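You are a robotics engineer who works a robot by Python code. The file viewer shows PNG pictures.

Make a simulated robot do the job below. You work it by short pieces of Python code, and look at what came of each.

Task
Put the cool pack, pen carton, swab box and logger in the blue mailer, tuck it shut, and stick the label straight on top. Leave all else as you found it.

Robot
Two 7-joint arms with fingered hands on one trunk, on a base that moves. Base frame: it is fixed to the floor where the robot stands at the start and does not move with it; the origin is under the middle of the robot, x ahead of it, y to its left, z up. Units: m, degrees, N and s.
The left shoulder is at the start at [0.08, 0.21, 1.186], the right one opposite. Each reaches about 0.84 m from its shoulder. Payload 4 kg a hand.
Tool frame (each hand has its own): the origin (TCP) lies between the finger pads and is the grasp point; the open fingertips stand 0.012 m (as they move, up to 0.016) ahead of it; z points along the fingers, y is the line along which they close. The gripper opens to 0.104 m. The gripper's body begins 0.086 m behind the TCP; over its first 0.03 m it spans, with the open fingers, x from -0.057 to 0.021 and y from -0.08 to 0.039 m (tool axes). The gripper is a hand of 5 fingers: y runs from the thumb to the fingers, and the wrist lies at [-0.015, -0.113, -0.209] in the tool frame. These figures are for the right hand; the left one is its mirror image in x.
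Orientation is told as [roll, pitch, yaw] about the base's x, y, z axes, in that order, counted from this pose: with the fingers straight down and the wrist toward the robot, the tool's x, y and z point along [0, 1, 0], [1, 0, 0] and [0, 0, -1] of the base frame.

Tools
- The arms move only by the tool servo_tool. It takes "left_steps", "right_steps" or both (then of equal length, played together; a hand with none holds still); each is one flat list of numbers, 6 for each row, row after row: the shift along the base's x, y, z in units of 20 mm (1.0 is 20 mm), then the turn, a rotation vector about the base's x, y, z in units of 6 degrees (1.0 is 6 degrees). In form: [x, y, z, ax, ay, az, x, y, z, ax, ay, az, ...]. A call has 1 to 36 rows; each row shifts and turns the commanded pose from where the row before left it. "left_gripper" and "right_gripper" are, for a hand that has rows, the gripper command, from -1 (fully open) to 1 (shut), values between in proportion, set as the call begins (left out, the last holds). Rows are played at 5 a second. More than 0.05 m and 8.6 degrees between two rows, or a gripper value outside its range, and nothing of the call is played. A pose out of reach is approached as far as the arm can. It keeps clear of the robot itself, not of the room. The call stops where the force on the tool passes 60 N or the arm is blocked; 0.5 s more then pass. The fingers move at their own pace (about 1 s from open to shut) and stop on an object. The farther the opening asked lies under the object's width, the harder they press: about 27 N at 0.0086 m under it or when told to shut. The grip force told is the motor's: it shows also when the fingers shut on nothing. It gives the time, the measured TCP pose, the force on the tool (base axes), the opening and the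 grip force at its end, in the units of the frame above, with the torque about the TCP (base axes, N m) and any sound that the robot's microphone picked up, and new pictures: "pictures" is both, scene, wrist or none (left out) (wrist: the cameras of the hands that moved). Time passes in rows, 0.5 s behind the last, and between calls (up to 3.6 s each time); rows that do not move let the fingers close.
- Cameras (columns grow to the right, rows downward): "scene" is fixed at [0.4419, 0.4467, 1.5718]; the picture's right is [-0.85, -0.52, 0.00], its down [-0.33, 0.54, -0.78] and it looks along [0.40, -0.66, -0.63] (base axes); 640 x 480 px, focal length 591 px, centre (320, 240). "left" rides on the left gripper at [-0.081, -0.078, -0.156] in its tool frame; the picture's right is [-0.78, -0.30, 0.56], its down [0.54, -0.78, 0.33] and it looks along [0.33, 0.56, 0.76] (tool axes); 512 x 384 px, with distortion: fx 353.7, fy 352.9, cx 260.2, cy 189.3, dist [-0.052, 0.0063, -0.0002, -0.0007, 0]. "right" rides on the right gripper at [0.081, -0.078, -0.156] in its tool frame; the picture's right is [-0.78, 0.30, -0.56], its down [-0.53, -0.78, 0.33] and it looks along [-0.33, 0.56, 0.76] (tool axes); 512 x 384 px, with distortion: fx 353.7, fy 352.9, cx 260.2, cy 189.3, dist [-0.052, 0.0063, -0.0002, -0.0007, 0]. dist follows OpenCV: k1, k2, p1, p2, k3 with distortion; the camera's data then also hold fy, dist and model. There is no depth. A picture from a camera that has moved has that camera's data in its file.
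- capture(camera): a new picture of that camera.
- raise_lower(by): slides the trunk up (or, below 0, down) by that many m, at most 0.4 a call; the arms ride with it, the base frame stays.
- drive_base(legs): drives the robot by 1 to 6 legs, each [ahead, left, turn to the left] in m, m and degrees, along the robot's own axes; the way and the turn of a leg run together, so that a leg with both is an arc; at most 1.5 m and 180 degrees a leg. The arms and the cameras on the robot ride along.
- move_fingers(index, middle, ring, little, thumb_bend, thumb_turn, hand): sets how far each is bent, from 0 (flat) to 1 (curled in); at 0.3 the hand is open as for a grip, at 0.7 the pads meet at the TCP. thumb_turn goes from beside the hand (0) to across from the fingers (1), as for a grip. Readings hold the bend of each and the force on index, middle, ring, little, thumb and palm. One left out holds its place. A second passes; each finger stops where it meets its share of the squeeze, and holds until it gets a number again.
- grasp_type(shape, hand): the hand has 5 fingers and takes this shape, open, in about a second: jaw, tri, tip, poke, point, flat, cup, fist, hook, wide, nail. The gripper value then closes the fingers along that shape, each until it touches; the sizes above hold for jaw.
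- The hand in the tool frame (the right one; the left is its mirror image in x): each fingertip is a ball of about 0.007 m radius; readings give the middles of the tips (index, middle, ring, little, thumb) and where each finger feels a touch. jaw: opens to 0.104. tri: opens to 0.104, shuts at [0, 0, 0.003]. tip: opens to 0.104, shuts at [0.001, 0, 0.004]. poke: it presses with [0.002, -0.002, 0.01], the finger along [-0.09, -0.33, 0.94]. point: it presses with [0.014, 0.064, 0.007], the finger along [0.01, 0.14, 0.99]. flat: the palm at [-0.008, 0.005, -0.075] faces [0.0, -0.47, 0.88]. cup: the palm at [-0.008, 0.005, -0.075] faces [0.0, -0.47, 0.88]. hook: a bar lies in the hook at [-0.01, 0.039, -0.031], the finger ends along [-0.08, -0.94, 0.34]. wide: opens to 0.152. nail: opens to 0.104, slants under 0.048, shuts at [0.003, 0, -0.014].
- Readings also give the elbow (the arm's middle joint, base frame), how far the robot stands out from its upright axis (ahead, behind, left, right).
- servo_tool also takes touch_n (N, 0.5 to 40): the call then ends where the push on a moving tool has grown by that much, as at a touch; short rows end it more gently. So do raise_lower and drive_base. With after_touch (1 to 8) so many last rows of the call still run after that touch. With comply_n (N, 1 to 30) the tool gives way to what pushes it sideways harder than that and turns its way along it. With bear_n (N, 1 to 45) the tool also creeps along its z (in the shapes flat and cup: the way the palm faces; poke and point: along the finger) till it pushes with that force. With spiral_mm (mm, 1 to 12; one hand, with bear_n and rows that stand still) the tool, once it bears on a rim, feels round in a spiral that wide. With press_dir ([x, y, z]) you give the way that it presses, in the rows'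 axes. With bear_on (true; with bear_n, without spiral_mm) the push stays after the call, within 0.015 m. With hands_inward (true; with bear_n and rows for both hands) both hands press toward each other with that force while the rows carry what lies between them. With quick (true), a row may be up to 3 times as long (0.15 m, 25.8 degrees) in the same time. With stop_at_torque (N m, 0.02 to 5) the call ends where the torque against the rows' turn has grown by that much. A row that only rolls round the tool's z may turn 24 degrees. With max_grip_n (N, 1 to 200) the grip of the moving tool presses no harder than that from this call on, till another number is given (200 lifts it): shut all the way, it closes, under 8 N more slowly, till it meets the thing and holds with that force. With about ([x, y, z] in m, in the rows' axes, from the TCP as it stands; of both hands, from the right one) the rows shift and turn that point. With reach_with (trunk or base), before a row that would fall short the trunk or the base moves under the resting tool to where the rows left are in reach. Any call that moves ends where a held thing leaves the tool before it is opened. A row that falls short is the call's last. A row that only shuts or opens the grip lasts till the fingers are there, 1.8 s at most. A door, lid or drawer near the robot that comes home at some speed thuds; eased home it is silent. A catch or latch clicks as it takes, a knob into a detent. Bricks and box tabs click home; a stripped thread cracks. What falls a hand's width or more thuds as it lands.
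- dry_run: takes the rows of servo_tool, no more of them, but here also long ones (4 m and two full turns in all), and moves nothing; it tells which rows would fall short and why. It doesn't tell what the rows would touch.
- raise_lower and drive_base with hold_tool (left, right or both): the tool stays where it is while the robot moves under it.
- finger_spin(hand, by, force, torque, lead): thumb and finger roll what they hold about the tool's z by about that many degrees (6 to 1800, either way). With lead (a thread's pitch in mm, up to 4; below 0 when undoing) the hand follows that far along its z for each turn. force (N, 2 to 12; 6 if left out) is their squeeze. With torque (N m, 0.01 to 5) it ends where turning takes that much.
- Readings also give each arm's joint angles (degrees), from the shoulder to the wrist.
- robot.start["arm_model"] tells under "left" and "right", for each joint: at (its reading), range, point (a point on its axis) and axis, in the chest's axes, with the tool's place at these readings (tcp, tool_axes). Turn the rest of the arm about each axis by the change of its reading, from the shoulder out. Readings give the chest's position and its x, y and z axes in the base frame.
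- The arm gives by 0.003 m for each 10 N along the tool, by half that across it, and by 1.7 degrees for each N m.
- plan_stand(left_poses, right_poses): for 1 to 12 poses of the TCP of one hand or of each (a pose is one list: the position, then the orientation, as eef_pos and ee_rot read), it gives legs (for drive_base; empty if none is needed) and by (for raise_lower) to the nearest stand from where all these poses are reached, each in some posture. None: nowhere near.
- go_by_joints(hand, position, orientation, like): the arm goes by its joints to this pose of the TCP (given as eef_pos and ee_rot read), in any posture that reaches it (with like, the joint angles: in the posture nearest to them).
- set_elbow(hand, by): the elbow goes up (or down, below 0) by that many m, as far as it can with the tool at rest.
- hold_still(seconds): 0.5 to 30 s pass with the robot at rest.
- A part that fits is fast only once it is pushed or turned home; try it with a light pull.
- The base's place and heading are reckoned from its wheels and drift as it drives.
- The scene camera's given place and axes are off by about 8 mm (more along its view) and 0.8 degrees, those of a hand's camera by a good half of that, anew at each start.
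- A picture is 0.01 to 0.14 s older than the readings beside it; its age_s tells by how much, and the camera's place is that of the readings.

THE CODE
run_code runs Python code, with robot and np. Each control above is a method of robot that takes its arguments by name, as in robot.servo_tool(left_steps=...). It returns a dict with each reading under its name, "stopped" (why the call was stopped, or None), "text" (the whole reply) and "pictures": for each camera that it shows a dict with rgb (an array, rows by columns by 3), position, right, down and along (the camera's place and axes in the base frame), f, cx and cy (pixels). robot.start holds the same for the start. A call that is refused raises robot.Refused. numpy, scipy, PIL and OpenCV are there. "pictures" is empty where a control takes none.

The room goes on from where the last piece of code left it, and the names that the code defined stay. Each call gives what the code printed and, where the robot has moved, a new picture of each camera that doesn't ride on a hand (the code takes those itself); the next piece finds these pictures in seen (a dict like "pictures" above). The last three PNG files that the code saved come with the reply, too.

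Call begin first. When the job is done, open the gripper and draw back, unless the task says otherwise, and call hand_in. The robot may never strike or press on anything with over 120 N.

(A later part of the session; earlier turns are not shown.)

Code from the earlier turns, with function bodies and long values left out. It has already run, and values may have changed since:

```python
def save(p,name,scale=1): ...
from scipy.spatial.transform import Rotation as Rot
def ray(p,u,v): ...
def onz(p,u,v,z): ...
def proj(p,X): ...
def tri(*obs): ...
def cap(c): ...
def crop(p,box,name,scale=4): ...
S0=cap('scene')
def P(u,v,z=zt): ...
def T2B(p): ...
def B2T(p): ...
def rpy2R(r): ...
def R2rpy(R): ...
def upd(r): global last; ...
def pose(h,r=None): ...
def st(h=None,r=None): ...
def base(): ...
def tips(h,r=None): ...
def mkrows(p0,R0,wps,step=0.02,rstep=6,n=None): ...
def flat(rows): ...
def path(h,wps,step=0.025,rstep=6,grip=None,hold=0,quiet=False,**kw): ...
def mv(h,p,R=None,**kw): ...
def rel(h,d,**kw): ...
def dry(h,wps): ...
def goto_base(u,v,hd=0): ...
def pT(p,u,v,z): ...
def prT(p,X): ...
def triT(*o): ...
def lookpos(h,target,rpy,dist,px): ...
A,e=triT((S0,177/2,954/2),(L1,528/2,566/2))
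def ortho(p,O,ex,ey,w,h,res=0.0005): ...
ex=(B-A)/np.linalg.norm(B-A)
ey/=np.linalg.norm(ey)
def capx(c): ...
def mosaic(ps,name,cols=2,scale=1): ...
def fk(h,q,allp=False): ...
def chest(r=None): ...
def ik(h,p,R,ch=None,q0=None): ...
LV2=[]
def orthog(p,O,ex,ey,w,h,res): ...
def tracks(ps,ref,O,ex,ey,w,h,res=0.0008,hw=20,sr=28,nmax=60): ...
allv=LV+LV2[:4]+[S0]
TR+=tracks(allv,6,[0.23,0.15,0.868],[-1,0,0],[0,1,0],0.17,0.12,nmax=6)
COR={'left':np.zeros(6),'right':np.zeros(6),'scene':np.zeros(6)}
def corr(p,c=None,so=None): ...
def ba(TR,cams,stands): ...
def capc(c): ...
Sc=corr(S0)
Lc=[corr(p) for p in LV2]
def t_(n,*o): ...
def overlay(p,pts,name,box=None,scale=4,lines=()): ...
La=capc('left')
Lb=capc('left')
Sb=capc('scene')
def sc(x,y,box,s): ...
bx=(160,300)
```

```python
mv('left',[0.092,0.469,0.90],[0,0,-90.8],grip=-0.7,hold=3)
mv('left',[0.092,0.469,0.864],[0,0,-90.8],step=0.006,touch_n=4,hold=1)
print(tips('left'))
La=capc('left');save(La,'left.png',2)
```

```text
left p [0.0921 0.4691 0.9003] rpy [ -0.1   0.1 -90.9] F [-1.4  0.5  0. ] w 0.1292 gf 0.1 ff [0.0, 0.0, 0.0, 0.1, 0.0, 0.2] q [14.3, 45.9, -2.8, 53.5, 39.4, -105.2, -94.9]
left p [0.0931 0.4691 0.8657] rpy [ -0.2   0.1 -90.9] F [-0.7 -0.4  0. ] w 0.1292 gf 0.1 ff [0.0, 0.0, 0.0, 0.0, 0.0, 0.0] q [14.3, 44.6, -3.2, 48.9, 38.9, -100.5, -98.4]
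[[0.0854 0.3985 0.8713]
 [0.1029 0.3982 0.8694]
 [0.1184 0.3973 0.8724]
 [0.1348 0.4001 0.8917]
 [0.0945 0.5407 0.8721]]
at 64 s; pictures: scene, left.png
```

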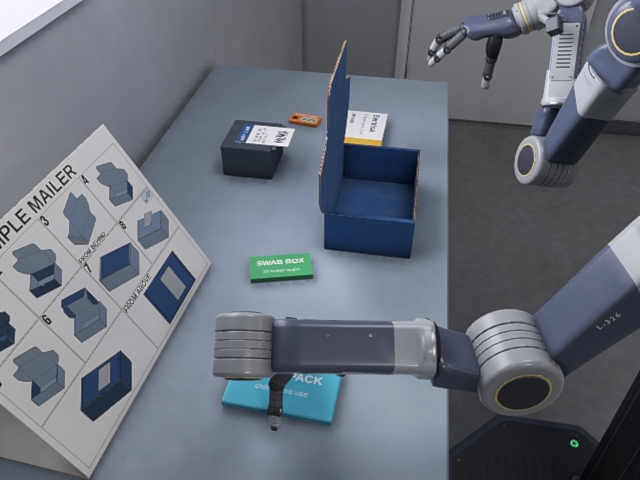

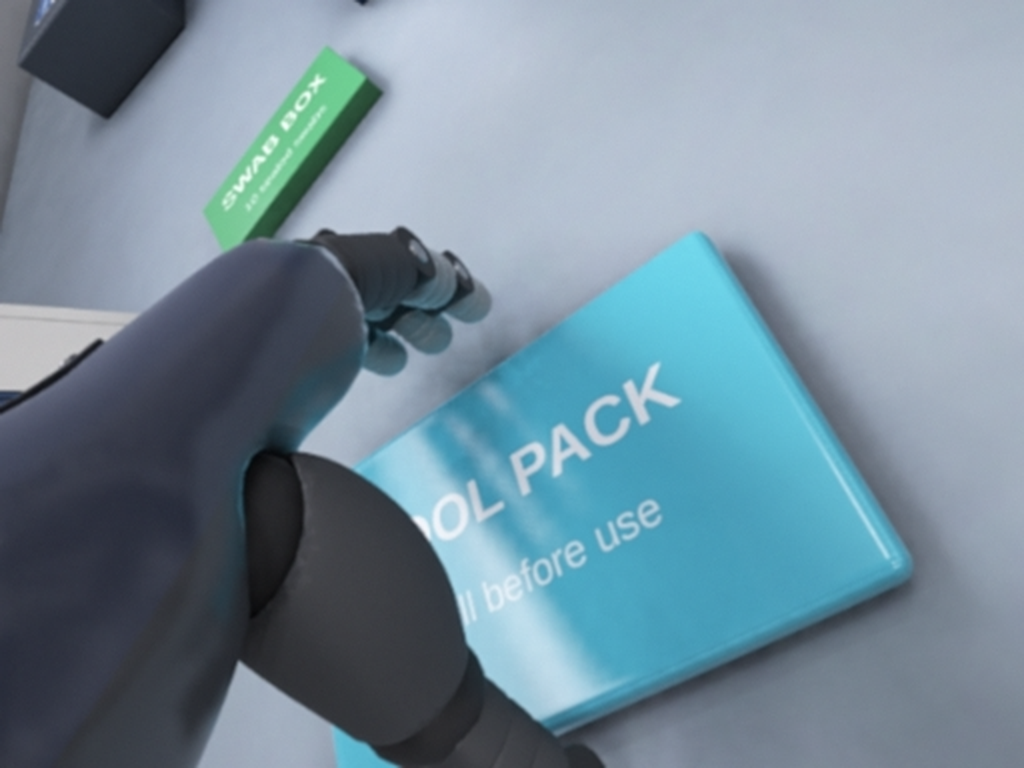

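```python
def grip(h,g,n=3,**kw):
    r=upd(robot.servo_tool(**{h+'_steps':[0]*6*n,h+'_gripper':g},**kw));st(h);return r
grip('left',-0.47);print(tips('left'))
mv('left',[0.092,0.469,0.854],[0,0,-90.8],step=0.0015,touch_n=3);print(tips('left'))
```

```text
left p [0.0933 0.4686 0.8654] rpy [ -0.1   0.1 -90.9] F [-0.1 -0.2  0.6] w 0.1111 gf 0.1 ff [0.0, 0.0, 0.0, 0.0, 0.1, 0.0] q [14.2, 44.6, -3.2, 48.8, 38.9, -100.3, -98.4]
[[0.086  0.4066 0.8648]
 [0.103  0.4056 0.863 ]
 [0.119  0.4055 0.8668]
 [0.1353 0.4064 0.887 ]
 [0.0941 0.5329 0.8649]]
left p [0.0922 0.4689 0.8603] rpy [ -0.1   0.  -90.9] F [0.6 0.6 0.7] w 0.1118 gf 0.1 ff [0.0, 0.4, 0.1, 0.0, 0.0, 0.0] q [14.3, 44.3, -3.2, 48.3, 38.9, -99.7, -98.9]
STOPPED stopped in row 7 (left hand): the force on the tool changed by as much as was asked; the commanded pose now lies on the row's line, as far along as the tool got
[[0.0849 0.4069 0.8598]
 [0.1019 0.4059 0.858 ]
 [0.1179 0.4058 0.8619]
 [0.1343 0.4067 0.882 ]
 [0.094  0.5312 0.8614]]
at 67 s; pictures: scene
```

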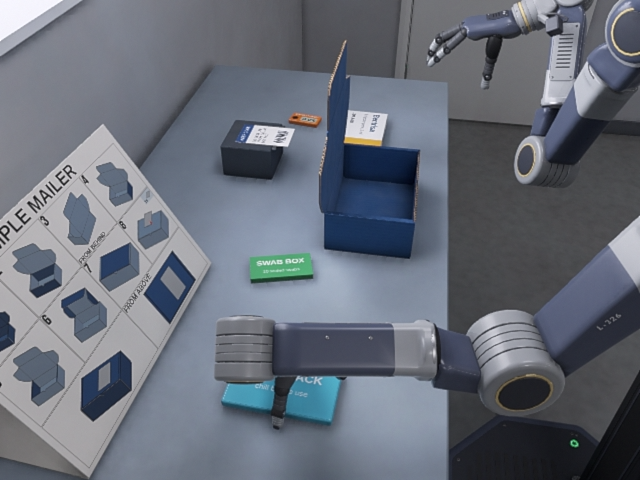

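```python
rel('left',[0,0,0.001],quiet=True)
r=grip('left',0.3,n=6,max_grip_n=15);print(tips('left'))
print([l for l in r['text'].split('\n') if 'touch' in l or 'sound' in l])
r=rel('left',[0,0,0.025],step=0.005,hold=3);print(tips('left'))
La=capc('left');save(La,'left.png',2)
```

```text
left p [0.0918 0.4703 0.8622] rpy [  0.1   0.1 -91. ] F [-0.6  0.   3.9] w 0.0953 gf 14.6 ff [10.5, 5.0, 1.5, 0.1, 16.8, 0.1] q [14.3, 44.5, -3.3, 48.4, 38.8, -99.8, -98.8]
[[0.0852 0.4212 0.858 ]
 [0.102  0.4191 0.8583]
 [0.1183 0.4194 0.8626]
 [0.1329 0.4255 0.8752]
 [0.0926 0.5298 0.8614]]
['left_touch: [[-0.0053, 0.0457, 0.002], [0.0111, 0.0462, 0.0046], [0.0269, 0.0458, 0.0], -, [-0.0011, -0.0541, -0.0021]]']
left p [0.0919 0.4698 0.8867] rpy [  0.1  -0.3 -90.9] F [ 0.7  0.1 -2.2] w 0.0952 gf 14.8 ff [10.5, 5.0, 1.5, 0.0, 16.1, 0.0] q [14.4, 45.1, -2.9, 51.9, 39.4, -103.4, -96.4]
[[0.0854 0.4206 0.8828]
 [0.1022 0.4185 0.8832]
 [0.119  0.4182 0.8861]
 [0.1331 0.4251 0.9   ]
 [0.0926 0.5292 0.8855]]
at 71 s; pictures: scene, left.png
```

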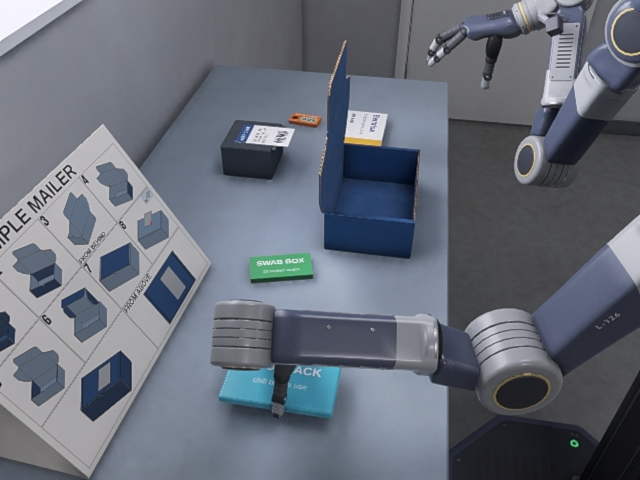

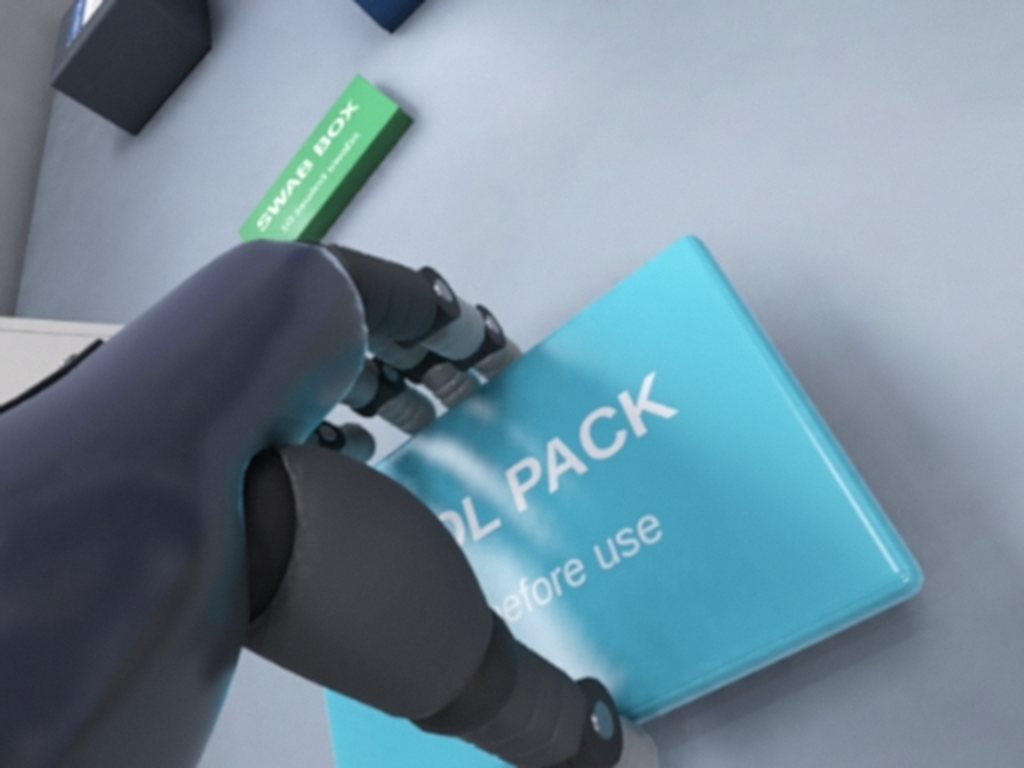

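```python
def boxlines(c,yaw,D=0.160,W=0.252,H=0.083,z0=0.85):
    Rz=Rot.from_euler('z',yaw,degrees=True).as_matrix()
    f=lambda a,b,z: np.array([c[0],c[1],0])+Rz@np.array([a*D/2,b*W/2,z])
    cs=[(-1,-1),(-1,1),(1,1),(1,-1),(-1,-1)]
    return [[f(a,b,z0) for a,b in cs],[f(a,b,z0+H) for a,b in cs]]+[[f(a,b,z0),f(a,b,z0+H)] for a,b in cs[:4]]
rp=[15,-10,50];p=lookpos('right',[0.015,0.02,0.92],rp,0.42,(170,130));print(p,ik('right',p,rp))
a=overlay(Sc,[],None,(300,130,440,270),5,boxlines((0.014,0.021),0.3))
b=overlay(Lc[4],[],None,(170,20,512,320),2.3,boxlines((0.014,0.021),0.3))
mosaic([a,b],'o.png')
```

```text
[-0.0258 -0.1985  1.0494] (array([  67.,   61.,  -31.,   56.,   82., -115.,  -64.]), 0.0)
at 71 s; pictures: o.png
```

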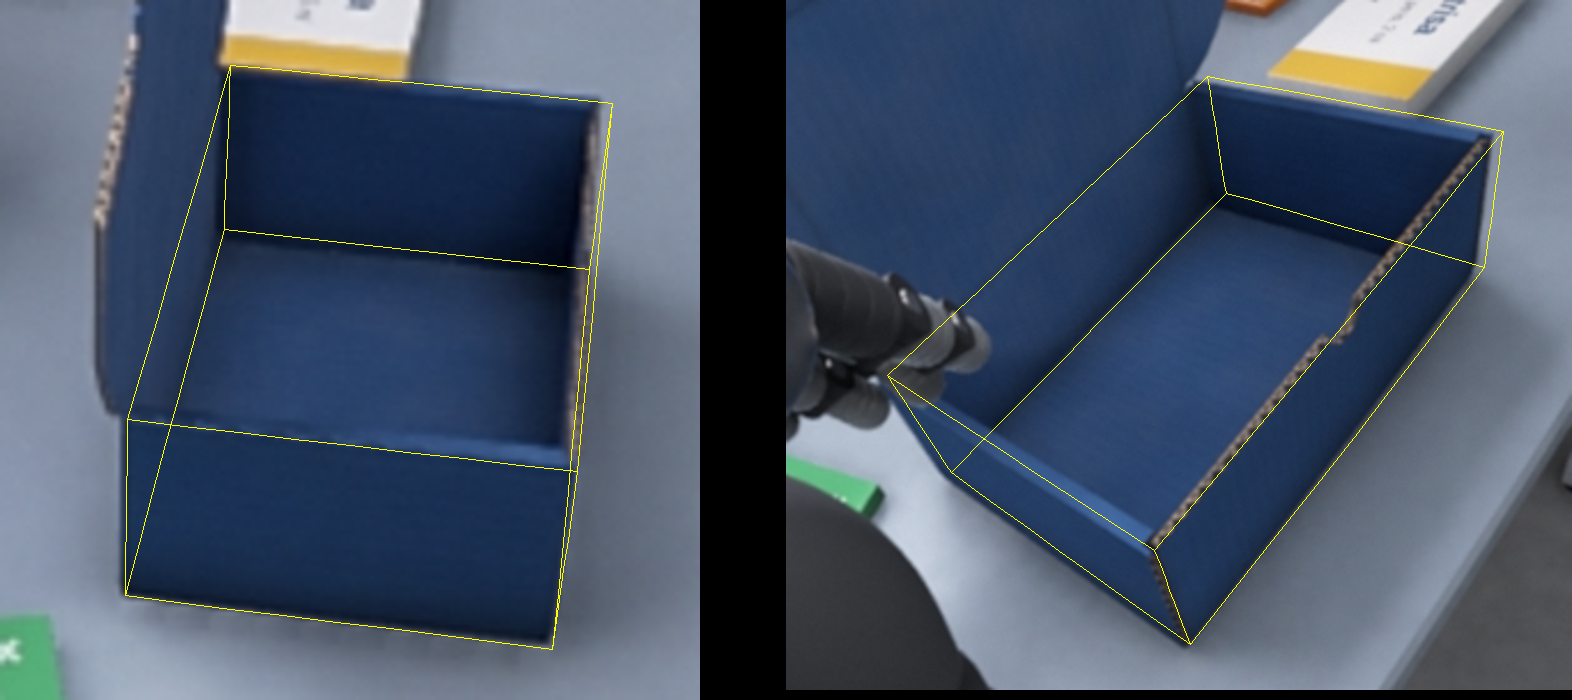

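```python
mv('right',[-0.06,-0.21,1.07],[10,-15,40])
for p,rp in [([0.05,0.45,0.99],[0,0,-80]),([-0.03,0.28,0.99],[0,0,-30]),([-0.02,0.10,0.99],[0,0,0.7]),([0.01,0.019,0.98],[0,0,0.7]),([0.016,0.019,0.866],[0,0,0.7])]: print(ik('left',p,rp))
path('left',[([0.08,0.46,0.98],[0,0,-88]),([-0.03,0.28,0.99],[0,0,-30]),([-0.02,0.10,0.99],[0,0,0.7]),([0.008,0.019,0.975],[0,0,0.7])],step=0.02,rstep=5,hold=2)
La=capc('left');Ra=capc('right');mosaic([La,Ra],'m.png',2,1.5)
```

```text
right p [-0.0585 -0.2102  1.0701] rpy [ 10.1 -14.9  40.2] F [-1.1 -0.2  0.1] w 0.1037 gf 0.1 ff [0.1, 0.1, 0.0, 0.0, 0.0, 0.0] q [73.7, 52.3, -21.0, 72.3, 79.8, -115.7, -57.0]
(array([  14.,   42.,   -3.,   80.,   44., -115.,  -71.]), 0.0)
(array([-17.,  20., -10., 115.,   5., -97.,  -0.]), 0.0)
(array([ -46.,   43.,  -16.,   79.,  -21., -100.,   53.]), 0.0)
(array([-51.,  57., -18.,  52., -18., -90.,  61.]), 0.0)
(array([-51.,  52., -21.,  39., -18., -74.,  70.]), 0.0)
left p [0.0074 0.0182 0.9781] rpy [-0.1  0.2  0.6] F [-0.1 -0.2 -1.9] w 0.092 gf 15.7 ff [9.8, 4.1, 1.9, 0.1, 14.6, 0.0] q [-51.6, 55.1, -15.3, 54.0, -19.8, -90.0, 59.9]
at 81 s; pictures: scene, m.png
```

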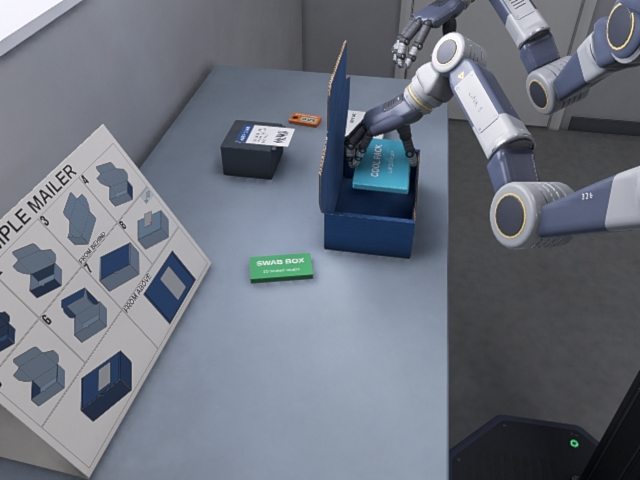

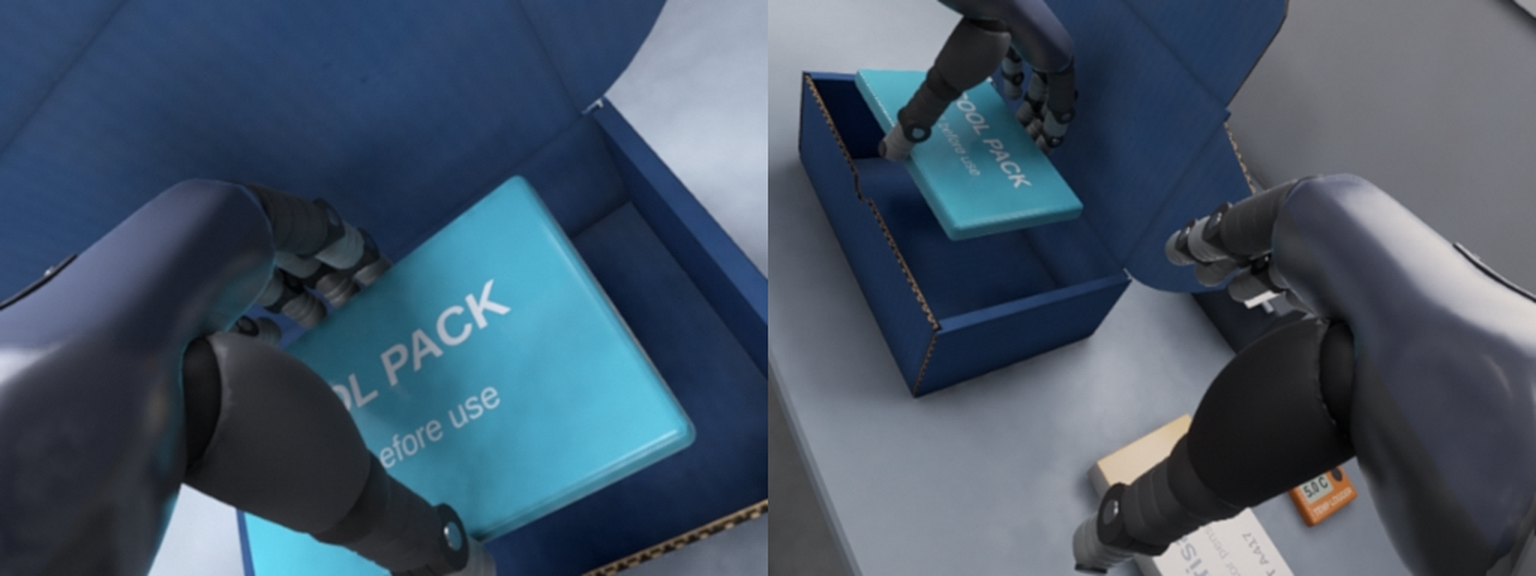

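```python
path('left',[([0.017,0.019,0.95],[0,0,0.7]),([0.017,0.019,0.905],[0,0,0.7])],step=0.005,touch_n=2.5,hold=1)
La=capc('left');Ra=capc('right');Sa=capc('scene')
a=overlay(Sa,[],None,(300,120,440,270),4)
mosaic([La,Ra,a[:384+200]],'m.png',3,1)
```

```text
left p [0.0174 0.0212 0.9014] rpy [0.4 0.1 1. ] F [ 0.2  0.3 -2.6] w 0.0921 gf 14.8 ff [9.4, 3.9, 1.8, 0.0, 13.9, 0.1] q [-51.4, 51.7, -15.9, 45.1, -21.0, -79.2, 65.0]
at 84 s; pictures: scene, m.png
```

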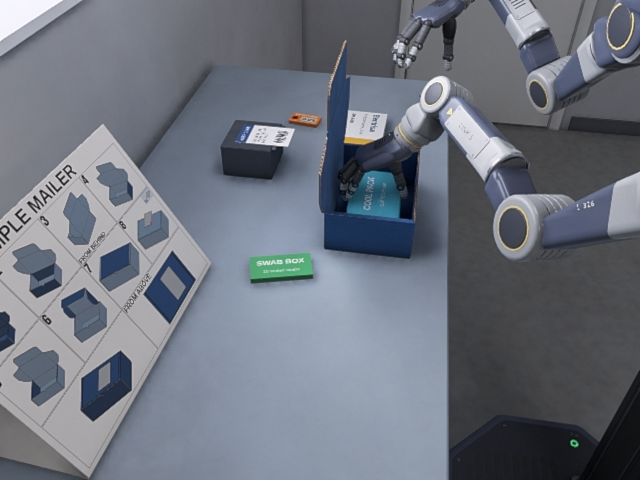

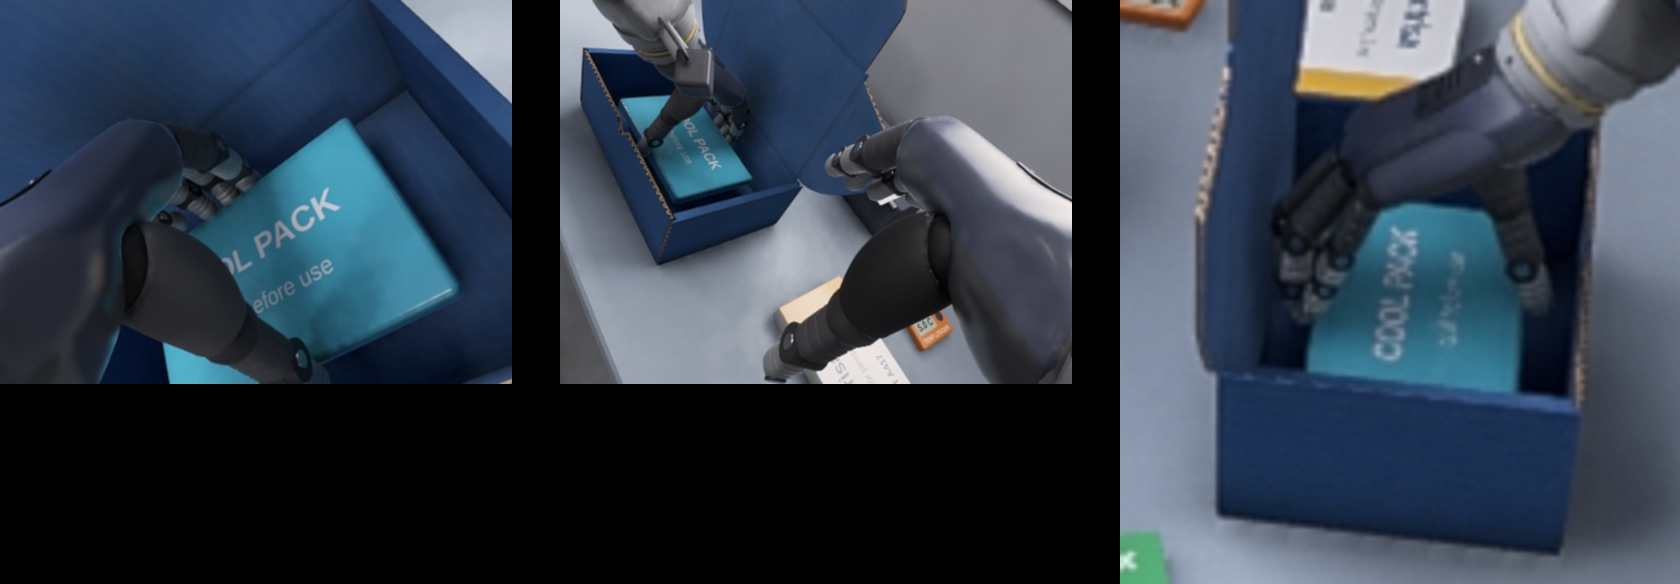

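```python
mv('left',[0.017,0.020,0.858],[0,0,0.7],step=0.003,touch_n=4);print(tips('left'))
```

```text
left p [0.0163 0.0187 0.867 ] rpy [0.  0.2 0.7] F [-0.4 -0.7 -0.4] w 0.0925 gf 15.2 ff [9.3, 4.0, 1.4, 0.0, 14.0, 0.0] q [-51.9, 50.6, -16.0, 40.3, -21.4, -73.9, 67.8]
STOPPED stopped in row 15 (left hand): the force on the tool changed by as much as was asked; the commanded pose now lies on the row's line, as far along as the tool got
[[ 0.0653  0.0136  0.8627]
 [ 0.0657  0.0305  0.8629]
 [ 0.0658  0.048   0.867 ]
 [ 0.0599  0.0611  0.8798]
 [-0.0449  0.0187  0.8667]]
at 88 s; pictures: scene
```

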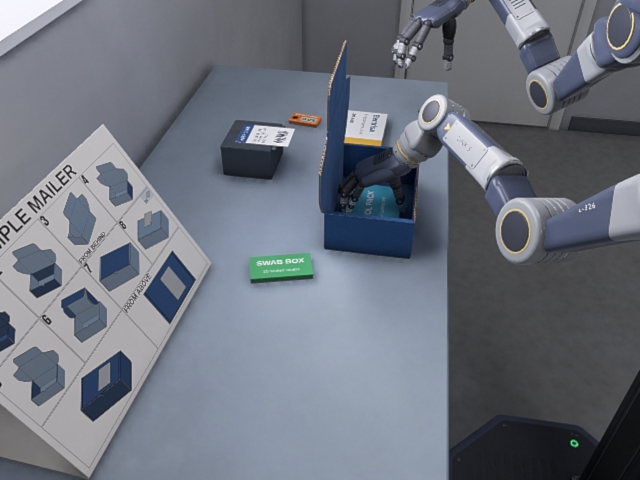

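```python
grip('left',-0.42,n=4);print(tips('left'))
path('left',[([0.013,0.019,0.872],[0,0,0.7]),([0.013,0.019,0.90],[0,0,0.7])],step=0.004,touch_n=3)
path('left',[([0.011,0.019,0.95],[0,0,0.7]),([-0.01,0.03,1.0],[0,0,0.7]),([-0.07,0.22,1.03],[-15,-10,-30])],step=0.015,hold=1)
La=capc('left');Ra=capc('right');mosaic([La,Ra],'m.png',2,1.5)
```

```text
left p [0.0164 0.0183 0.8666] rpy [0.1 0.1 0.7] F [-1.1 -0.4 -0.8] w 0.1092 gf 0.0 ff [0.0, 0.4, 0.0, 0.0, 0.7, 0.1] q [-52.0, 50.6, -16.1, 40.1, -21.5, -73.7, 68.0]
[[ 0.0759  0.0129  0.8645]
 [ 0.0768  0.0295  0.8639]
 [ 0.0773  0.047   0.8675]
 [ 0.0717  0.0616  0.8852]
 [-0.0437  0.0178  0.8671]]
left p [0.0146 0.0197 0.9008] rpy [-0.4 -0.4  0.7] F [-0.4 -0.6 -0.4] w 0.1074 gf 0.1 ff [0.0, 0.1, 0.0, 0.0, 0.1, 0.0] q [-51.6, 50.5, -15.9, 46.5, -21.3, -78.8, 65.5]
left p [-0.0711  0.2189  1.0287] rpy [-14.6 -10.2 -30. ] F [ 0.8  0.1 -0.3] w 0.1074 gf 0.0 ff [0.0, 0.0, 0.0, 0.0, 0.0, 0.0] q [-24.2, 13.9, -6.2, 123.9, 12.6, -89.3, 9.9]
at 97 s; pictures: scene, m.png
```

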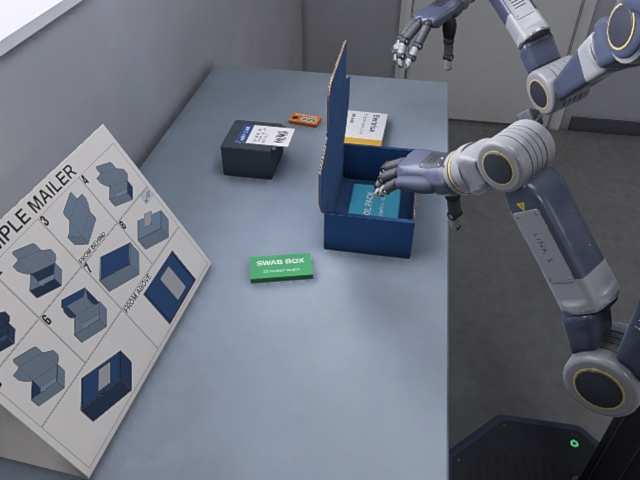

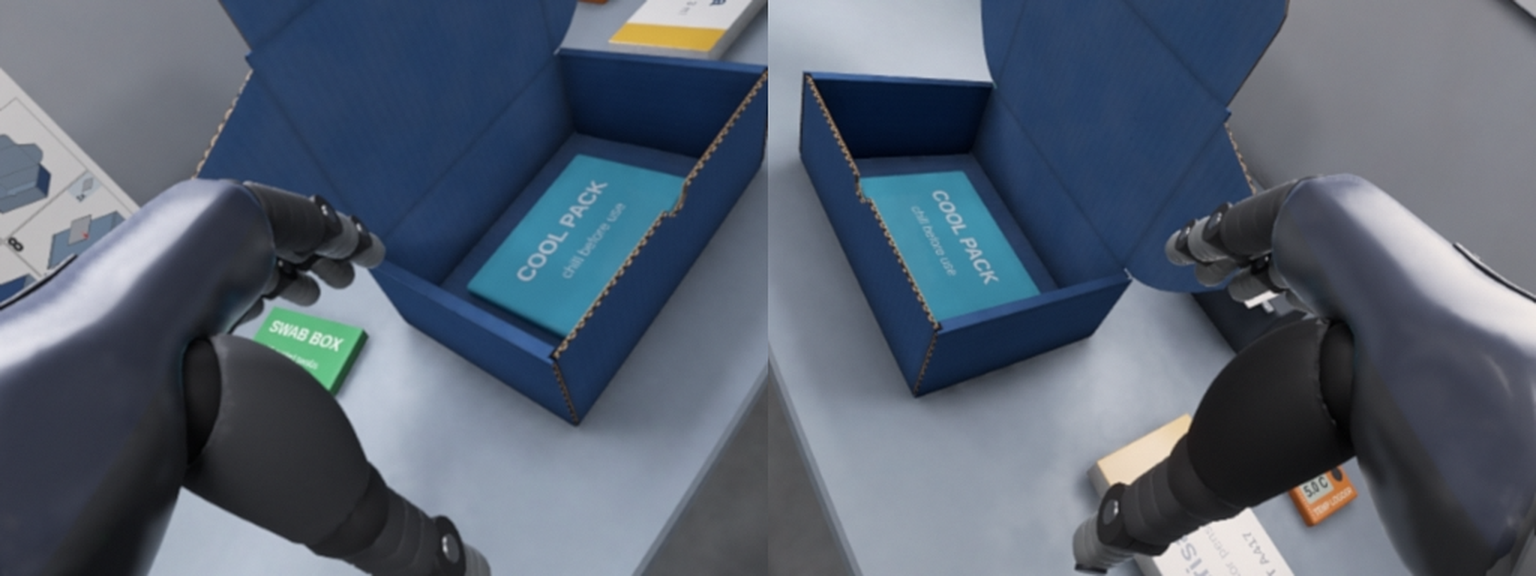

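```python
Ra['stand']=2
r=upd(robot.drive_base(legs=[goto_base(-0.455,0.02,0)]));print(base(),r['stopped']);st()
mv('left',[-0.08,0.30,1.05],[-15,-10,-30])
views=[([0.13,-0.30,0.87],[0,-10,40],0.40,(160,130)),([0.13,-0.30,0.87],[20,-10,10],0.40,(140,150)),([0.15,-0.27,0.87],[0,0,60],0.42,(150,130)),([0.2,-0.25,0.88],[-10,-20,20],0.42,(170,110)),([0.02,-0.05,0.9],[15,-10,50],0.42,(150,130))]
for t,rp,d,px in views:
    p=lookpos('right',t,rp,d,px);print(p,ik('right',p,rp))
```

```text
(array([-0.4536,  0.0098]), np.float64(-0.3000000000000007)) None
left p [-0.0675 -0.0308  1.0289] rpy [-14.6 -10.1 -30.6] F [-0.   0.2 -0.1] w 0.1074 gf 0.1 ff [0.0, 0.1, 0.0, 0.1, 0.1, 0.0] q [-24.2, 14.0, -6.1, 123.8, 12.7, -89.4, 9.8]
right p [-0.06   -0.4611  1.0697] rpy [ 10.1 -14.9  39.5] F [-0.7 -0.1 -0.3] w 0.1037 gf 0.1 ff [0.0, 0.0, 0.1, 0.1, 0.0, 0.1] q [73.6, 52.2, -21.0, 72.4, 79.7, -115.5, -56.8]
left p [-0.0809  0.3003  1.0507] rpy [-14.8 -10.2 -29.8] F [-0.1  0.1  0. ] w 0.1075 gf 0.1 ff [0.1, 0.0, 0.1, 0.1, 0.1, 0.0] q [63.4, 25.8, -18.8, 115.0, 68.3, -115.1, -26.5]
[ 0.0397 -0.4711  1.0124] (array([ 64.,  54., -27.,  62.,  70., -97., -67.]), 0.0)
[ 0.0054 -0.462   0.9952] (array([ 69.,  43., -23.,  72.,  66., -95., -39.]), 0.0)
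[ 0.1415 -0.4476  1.0614] (array([ 41.,  85., -32.,  14.,  69., -97., -89.]), 0.0)
[-0.0054 -0.3723  0.9897] (array([ 70.,  14., -26., 110.,  50., -81., -54.]), 0.0)
[-0.0001 -0.2734  1.0339] (array([  56.,   43.,  -31.,   87.,   76., -107.,  -41.]), 0.0)
at 103 s; pictures: scene
```

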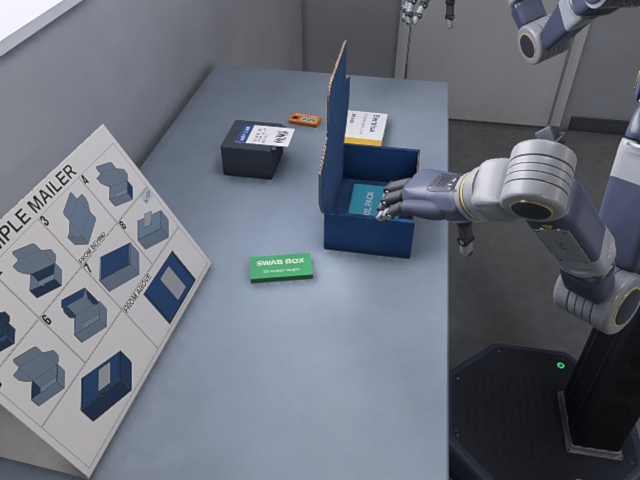

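```python
RV=[]
for t,rp,d,px in views:
    p=lookpos('right',t,rp,d,px)
    mv('right',p,rp,hold=2,quiet=True)
    RV.append(capx('right'))
L3=capx('left');S3=capx('scene')
mosaic(RV[:4],'m.png',2,1.5);mosaic([L3,RV[4]],'o.png',2,1.5)
```

```text
at 115 s; pictures: scene, m.png, o.png
```

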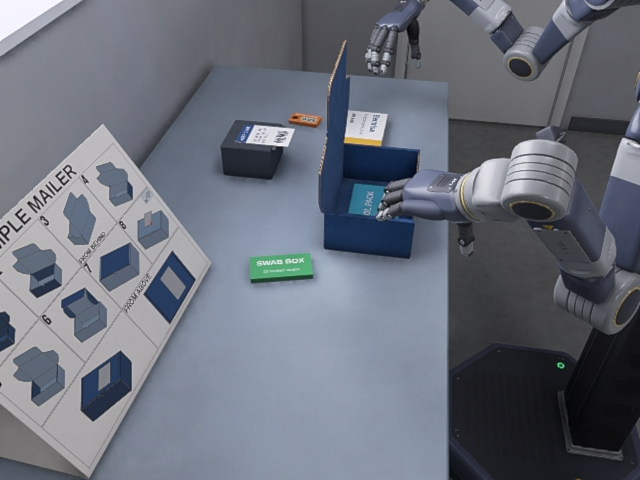

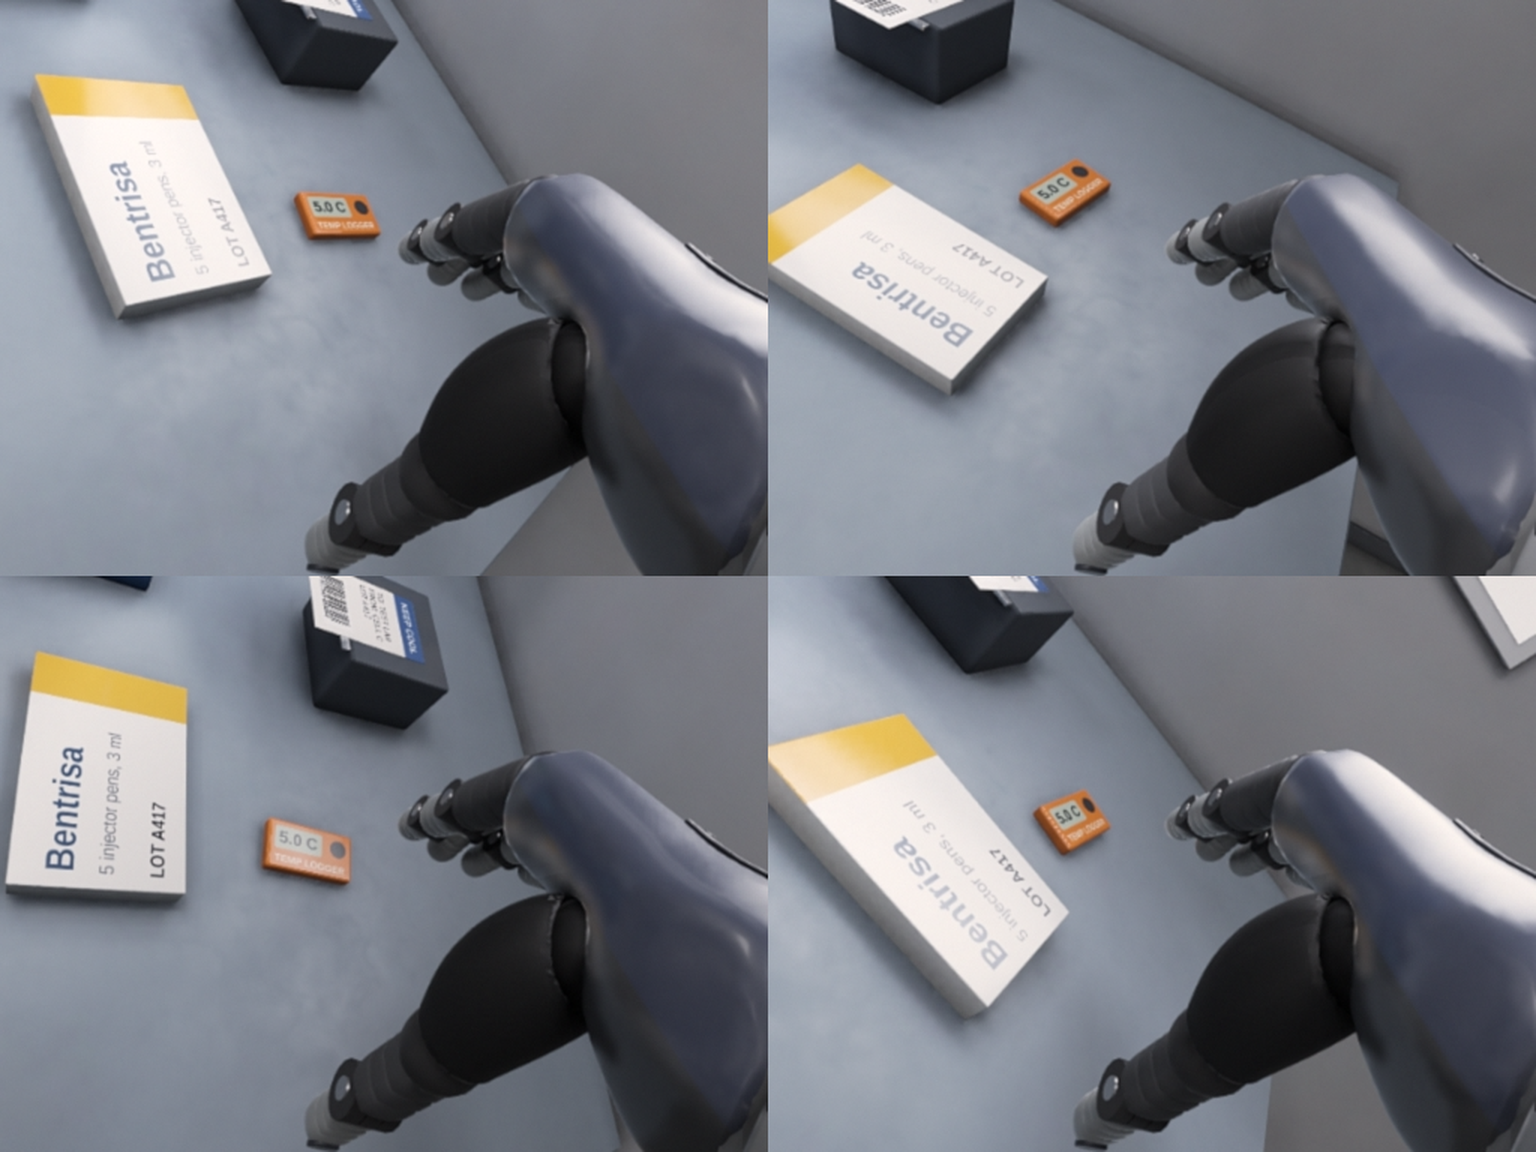

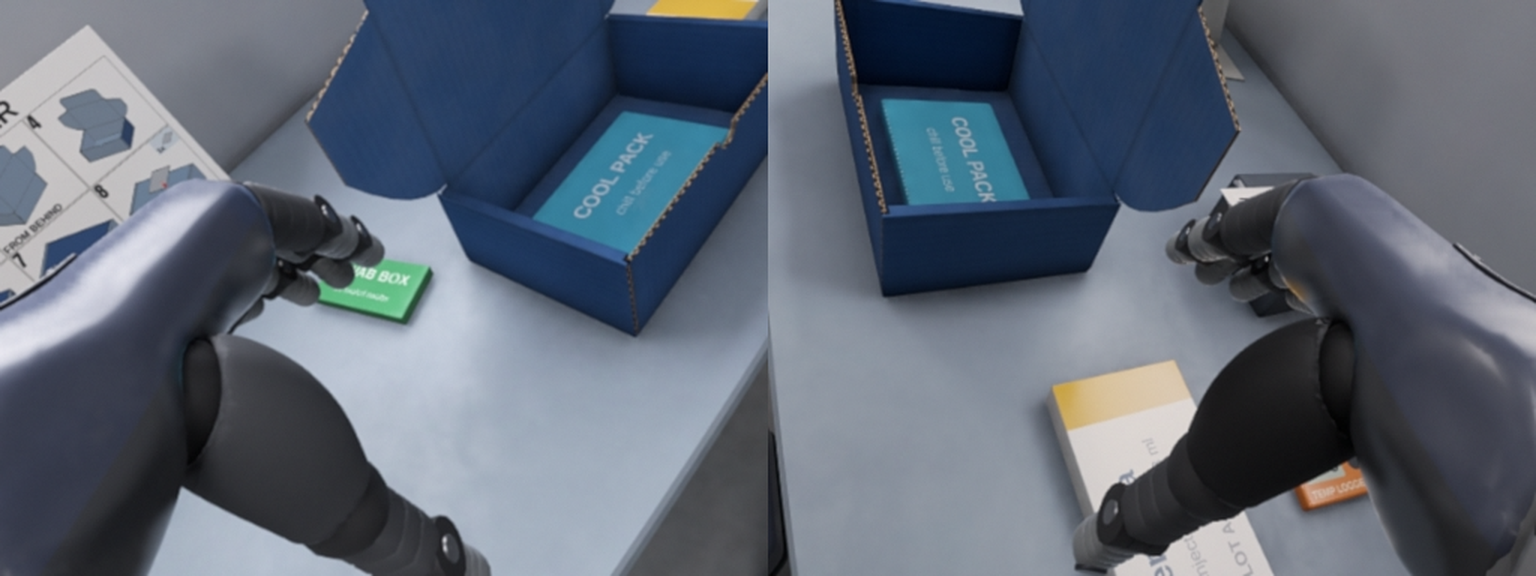

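```python
S3['cam']='scene'
def M(p,x,y,s=1.5): return (p,(x%768+0.5)/s-0.5,(y%576+0.5)/s-0.5)
def M2(p,x,y): return (p,(x+0.5)/2-0.5,(y+0.5)/2-0.5)
a,b,c,d,e=RV
MP={'penNL':[M(a,36,74),M(c,38,652),M(e,1053,384),M2(S0,763,283)],
'penFL':[M(a,182,85),M(b,859,164),M(c,187,688),M(d,904,713),M(e,1174,361)],
'penFR':[M(a,271,274),M(b,1047,276),M(c,185,893),M(d,1069,912)],
'penNR':[M(a,125,305),M(b,951,379),M(c,6,885),M(d,988,1007),M2(S0,776,227)],
'button':[M(a,360,207),M(b,1080,172),M(c,338,849),M(d,1088,804),M2(S0,591,234)],
'prNRb':[M(a,283,82),M(b,938,102),M(c,314,707),M(d,969,673)],
'prFRb':[M(a,359,89),M(b,1006,67),M(c,404,728),M(d,1027,662)],
'prFRt':[M(a,397,42),M(c,447,690),M(d,1072,617),M2(S0,470,240)],
'prNLb':[M(b,837,48),M2(S0,544,358)],
'boxFLb':[M(L3,637,335),M2(S3,819,514)],
'boxFLt':[M(L3,626,261),M2(S3,828,443)],
'boxBLb':[M(L3,469,259),M2(S3,648,495)],
'boxFRt':[M(e,884,211),M2(S3,838,301)],
'swabNR':[M(L3,430,265),M2(S0,622,506),M(LV2[1],1311,30),M(LV2[3],1235,867)],
'boardBR':[M2(S0,423,525),M(LV2[2],542,701),M(LV2[0],482,41)],
}
TR2=tracks(RV[:4],2,[0.15,-0.40,0.87],[-1,0,0],[0,1,0],0.15,0.2,nmax=15)
TR3=tracks([L3]+allv,1,A-ey*0.33-ex*0.01+[0,0,-0.005],ex,ey,0.46,0.34,nmax=60);TR3=[t for t in TR3 if t[0][0] is L3]
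print(len(TR2),len(TR3))
C,SO=ba(TR[::2]+TR[-8:]+TR2+TR3+list(MP.values()),['left','right','scene'],[1,2]);print(C,SO)
COR.update(C)
for k,v in MP.items(): t_(k,*[(corr(p,None,SO.get(p.get('stand'))),x,y) for p,x,y in v])
```

```text
12 6
median px 0.35717287421879007 0.2779826770716909 0.5959837617834504
{'left': array([ 0.0017, -0.001 ,  0.0035,  0.0025, -0.0179, -0.0021]), 'right': array([ 0.0043,  0.003 , -0.0057, -0.0008, -0.0048,  0.016 ]), 'scene': array([-0.0064,  0.0018, -0.0012, -0.0111, -0.0059, -0.0119])} {1: array([-0.0009, -0.0015, -0.0036]), 2: array([ 0.0006, -0.0021, -0.0027])}
penNL [ 0.0231 -0.2076  0.8826] [0.0012, 0.0025, 0.003, 0.0015]
penFL [ 0.123  -0.2057  0.8752] [0.0008, 0.0006, 0.001, 0.0008, 0.0019]
penFR [ 0.1203 -0.3692  0.8726] [0.0005, 0.0002, 0.0006, 0.0002]
penNR [ 0.0209 -0.3675  0.8728] [0.001, 0.0004, 0.0011, 0.0004, 0.0006]
button [ 0.2479 -0.3236  0.8632] [0.0012, 0.001, 0.0005, 0.0009, 0.0002]
prNRb [ 0.2437 -0.1777  0.859 ] [0.0008, 0.001, 0.002, 0.0004]
prFRb [ 0.3497 -0.1761  0.8565] [0.0006, 0.0006, 0.0002, 0.0002]
prFRt [ 0.3545 -0.1745  0.9228] [0.0014, 0.001, 0.0025, 0.0008]
prNLb [ 0.2455 -0.0574  0.8556] [0.0024, 0.0024]
boxFLb [-0.0656  0.1458  0.854 ] [0.0002, 0.0002]
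boxFLt [-0.0648  0.1462  0.9371] [0.0001, 0.0001]
boxBLb [0.0934 0.1489 0.8545] [0.0003, 0.0003]
boxFRt [-0.0617 -0.0947  0.937 ] [0.0001, 0.0001]
swabNR [0.114  0.1765 0.8619] [0.002, 0.0011, 0.0012, 0.0007]
boardBR [0.2856 0.2295 0.8553] [0.0013, 0.0019, 0.0006]
at 115 s; pictures: none, as the robot has not moved
```

```python
mv('right',[0.0,-0.30,0.99],[0,0,10],quiet=True)
upd(robot.grasp_type(shape='wide',hand='right'))
mv('right',[0.072,-0.2845,0.91],[0,0,-0.8],grip=-0.75,hold=3)
Ra=capc('right')
def rect(c,yaw,a,b,z):
    Rz=Rot.from_euler('z',yaw,degrees=True).as_matrix()
    return [[np.array([c[0],c[1],z])+Rz@np.array([i*a/2,j*b/2,0]) for i,j in [(-1,-1),(-1,1),(1,1),(1,-1),(-1,-1)]]]
overlay(Ra,tips('right'),'o.png',None,2,rect((0.0718,-0.2875),-0.8,0.1,0.162,0.873));
```

```text
right p [ 0.0718 -0.2847  0.9106] rpy [ 0.   0.1 -0.7] F [-0.4 -0.2 -0.9] w 0.1338 gf 0.0 ff [0.1, 0.1, 0.0, 0.0, 0.0, 0.0] q [57.2, 27.8, -53.5, 95.7, 22.3, -74.4, 2.3]
at 119 s; pictures: scene, o.png
```

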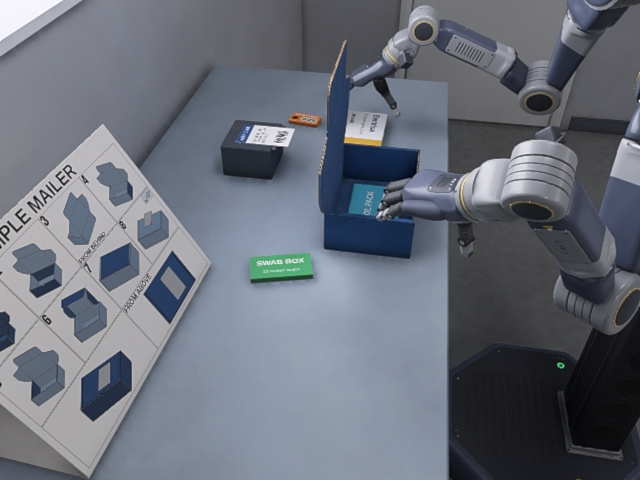

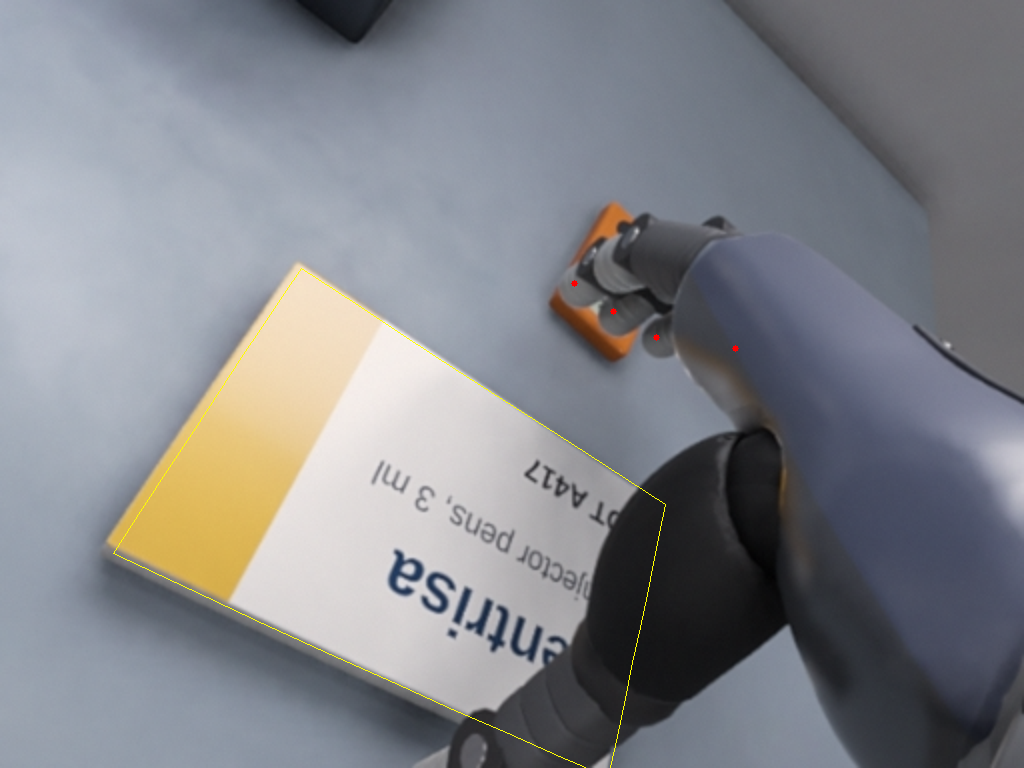

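```python
mv('right',[0.072,-0.2845,0.864],[0,0,-0.8],grip=-0.6,step=0.005,touch_n=3,hold=1)
r=grip('right',0.3,n=6,max_grip_n=12);print(tips('right'),r['right_touch'])
r=rel('right',[0,0,0.03],step=0.006,hold=3)
Ra=capc('right');save(Ra,'o.png',2)
```

```text
right p [ 0.0722 -0.2862  0.8633] rpy [ 0.   0.2 -0.7] F [ 0.2 -0.1 -0.2] w 0.1215 gf 0.1 ff [0.0, 0.0, 0.1, 0.0, 0.0, 0.0] q [58.3, 23.1, -54.3, 90.5, 19.9, -66.7, -1.3]
right p [ 0.0729 -0.2858  0.865 ] rpy [-0.  -0.3 -0.7] F [-1.9 -0.1  2.4] w 0.0931 gf 11.6 ff [5.2, 3.0, 0.9, 0.0, 8.9, 0.1] q [58.4, 22.9, -54.3, 90.7, 19.8, -66.5, -1.3]
[[ 0.1291 -0.2799  0.8618]
 [ 0.126  -0.2972  0.8615]
 [ 0.1252 -0.3129  0.8664]
 [ 0.1212 -0.3282  0.8802]
 [ 0.0148 -0.2848  0.8627]] [[0.0065, 0.0483, -0.0065], [-0.0111, 0.0477, 0.0043], [-0.027, 0.0479, -0.0004], None, [-0.0002, -0.0509, -0.008]]
right p [ 0.0724 -0.2855  0.893 ] rpy [ 0.1  0.1 -0.5] F [-0.1  0.  -1.8] w 0.0972 gf 11.8 ff [6.7, 6.7, 1.1, 0.0, 13.9, 0.0] q [57.0, 25.7, -53.0, 93.8, 21.1, -71.7, 0.6]
at 126 s; pictures: scene, o.png
```

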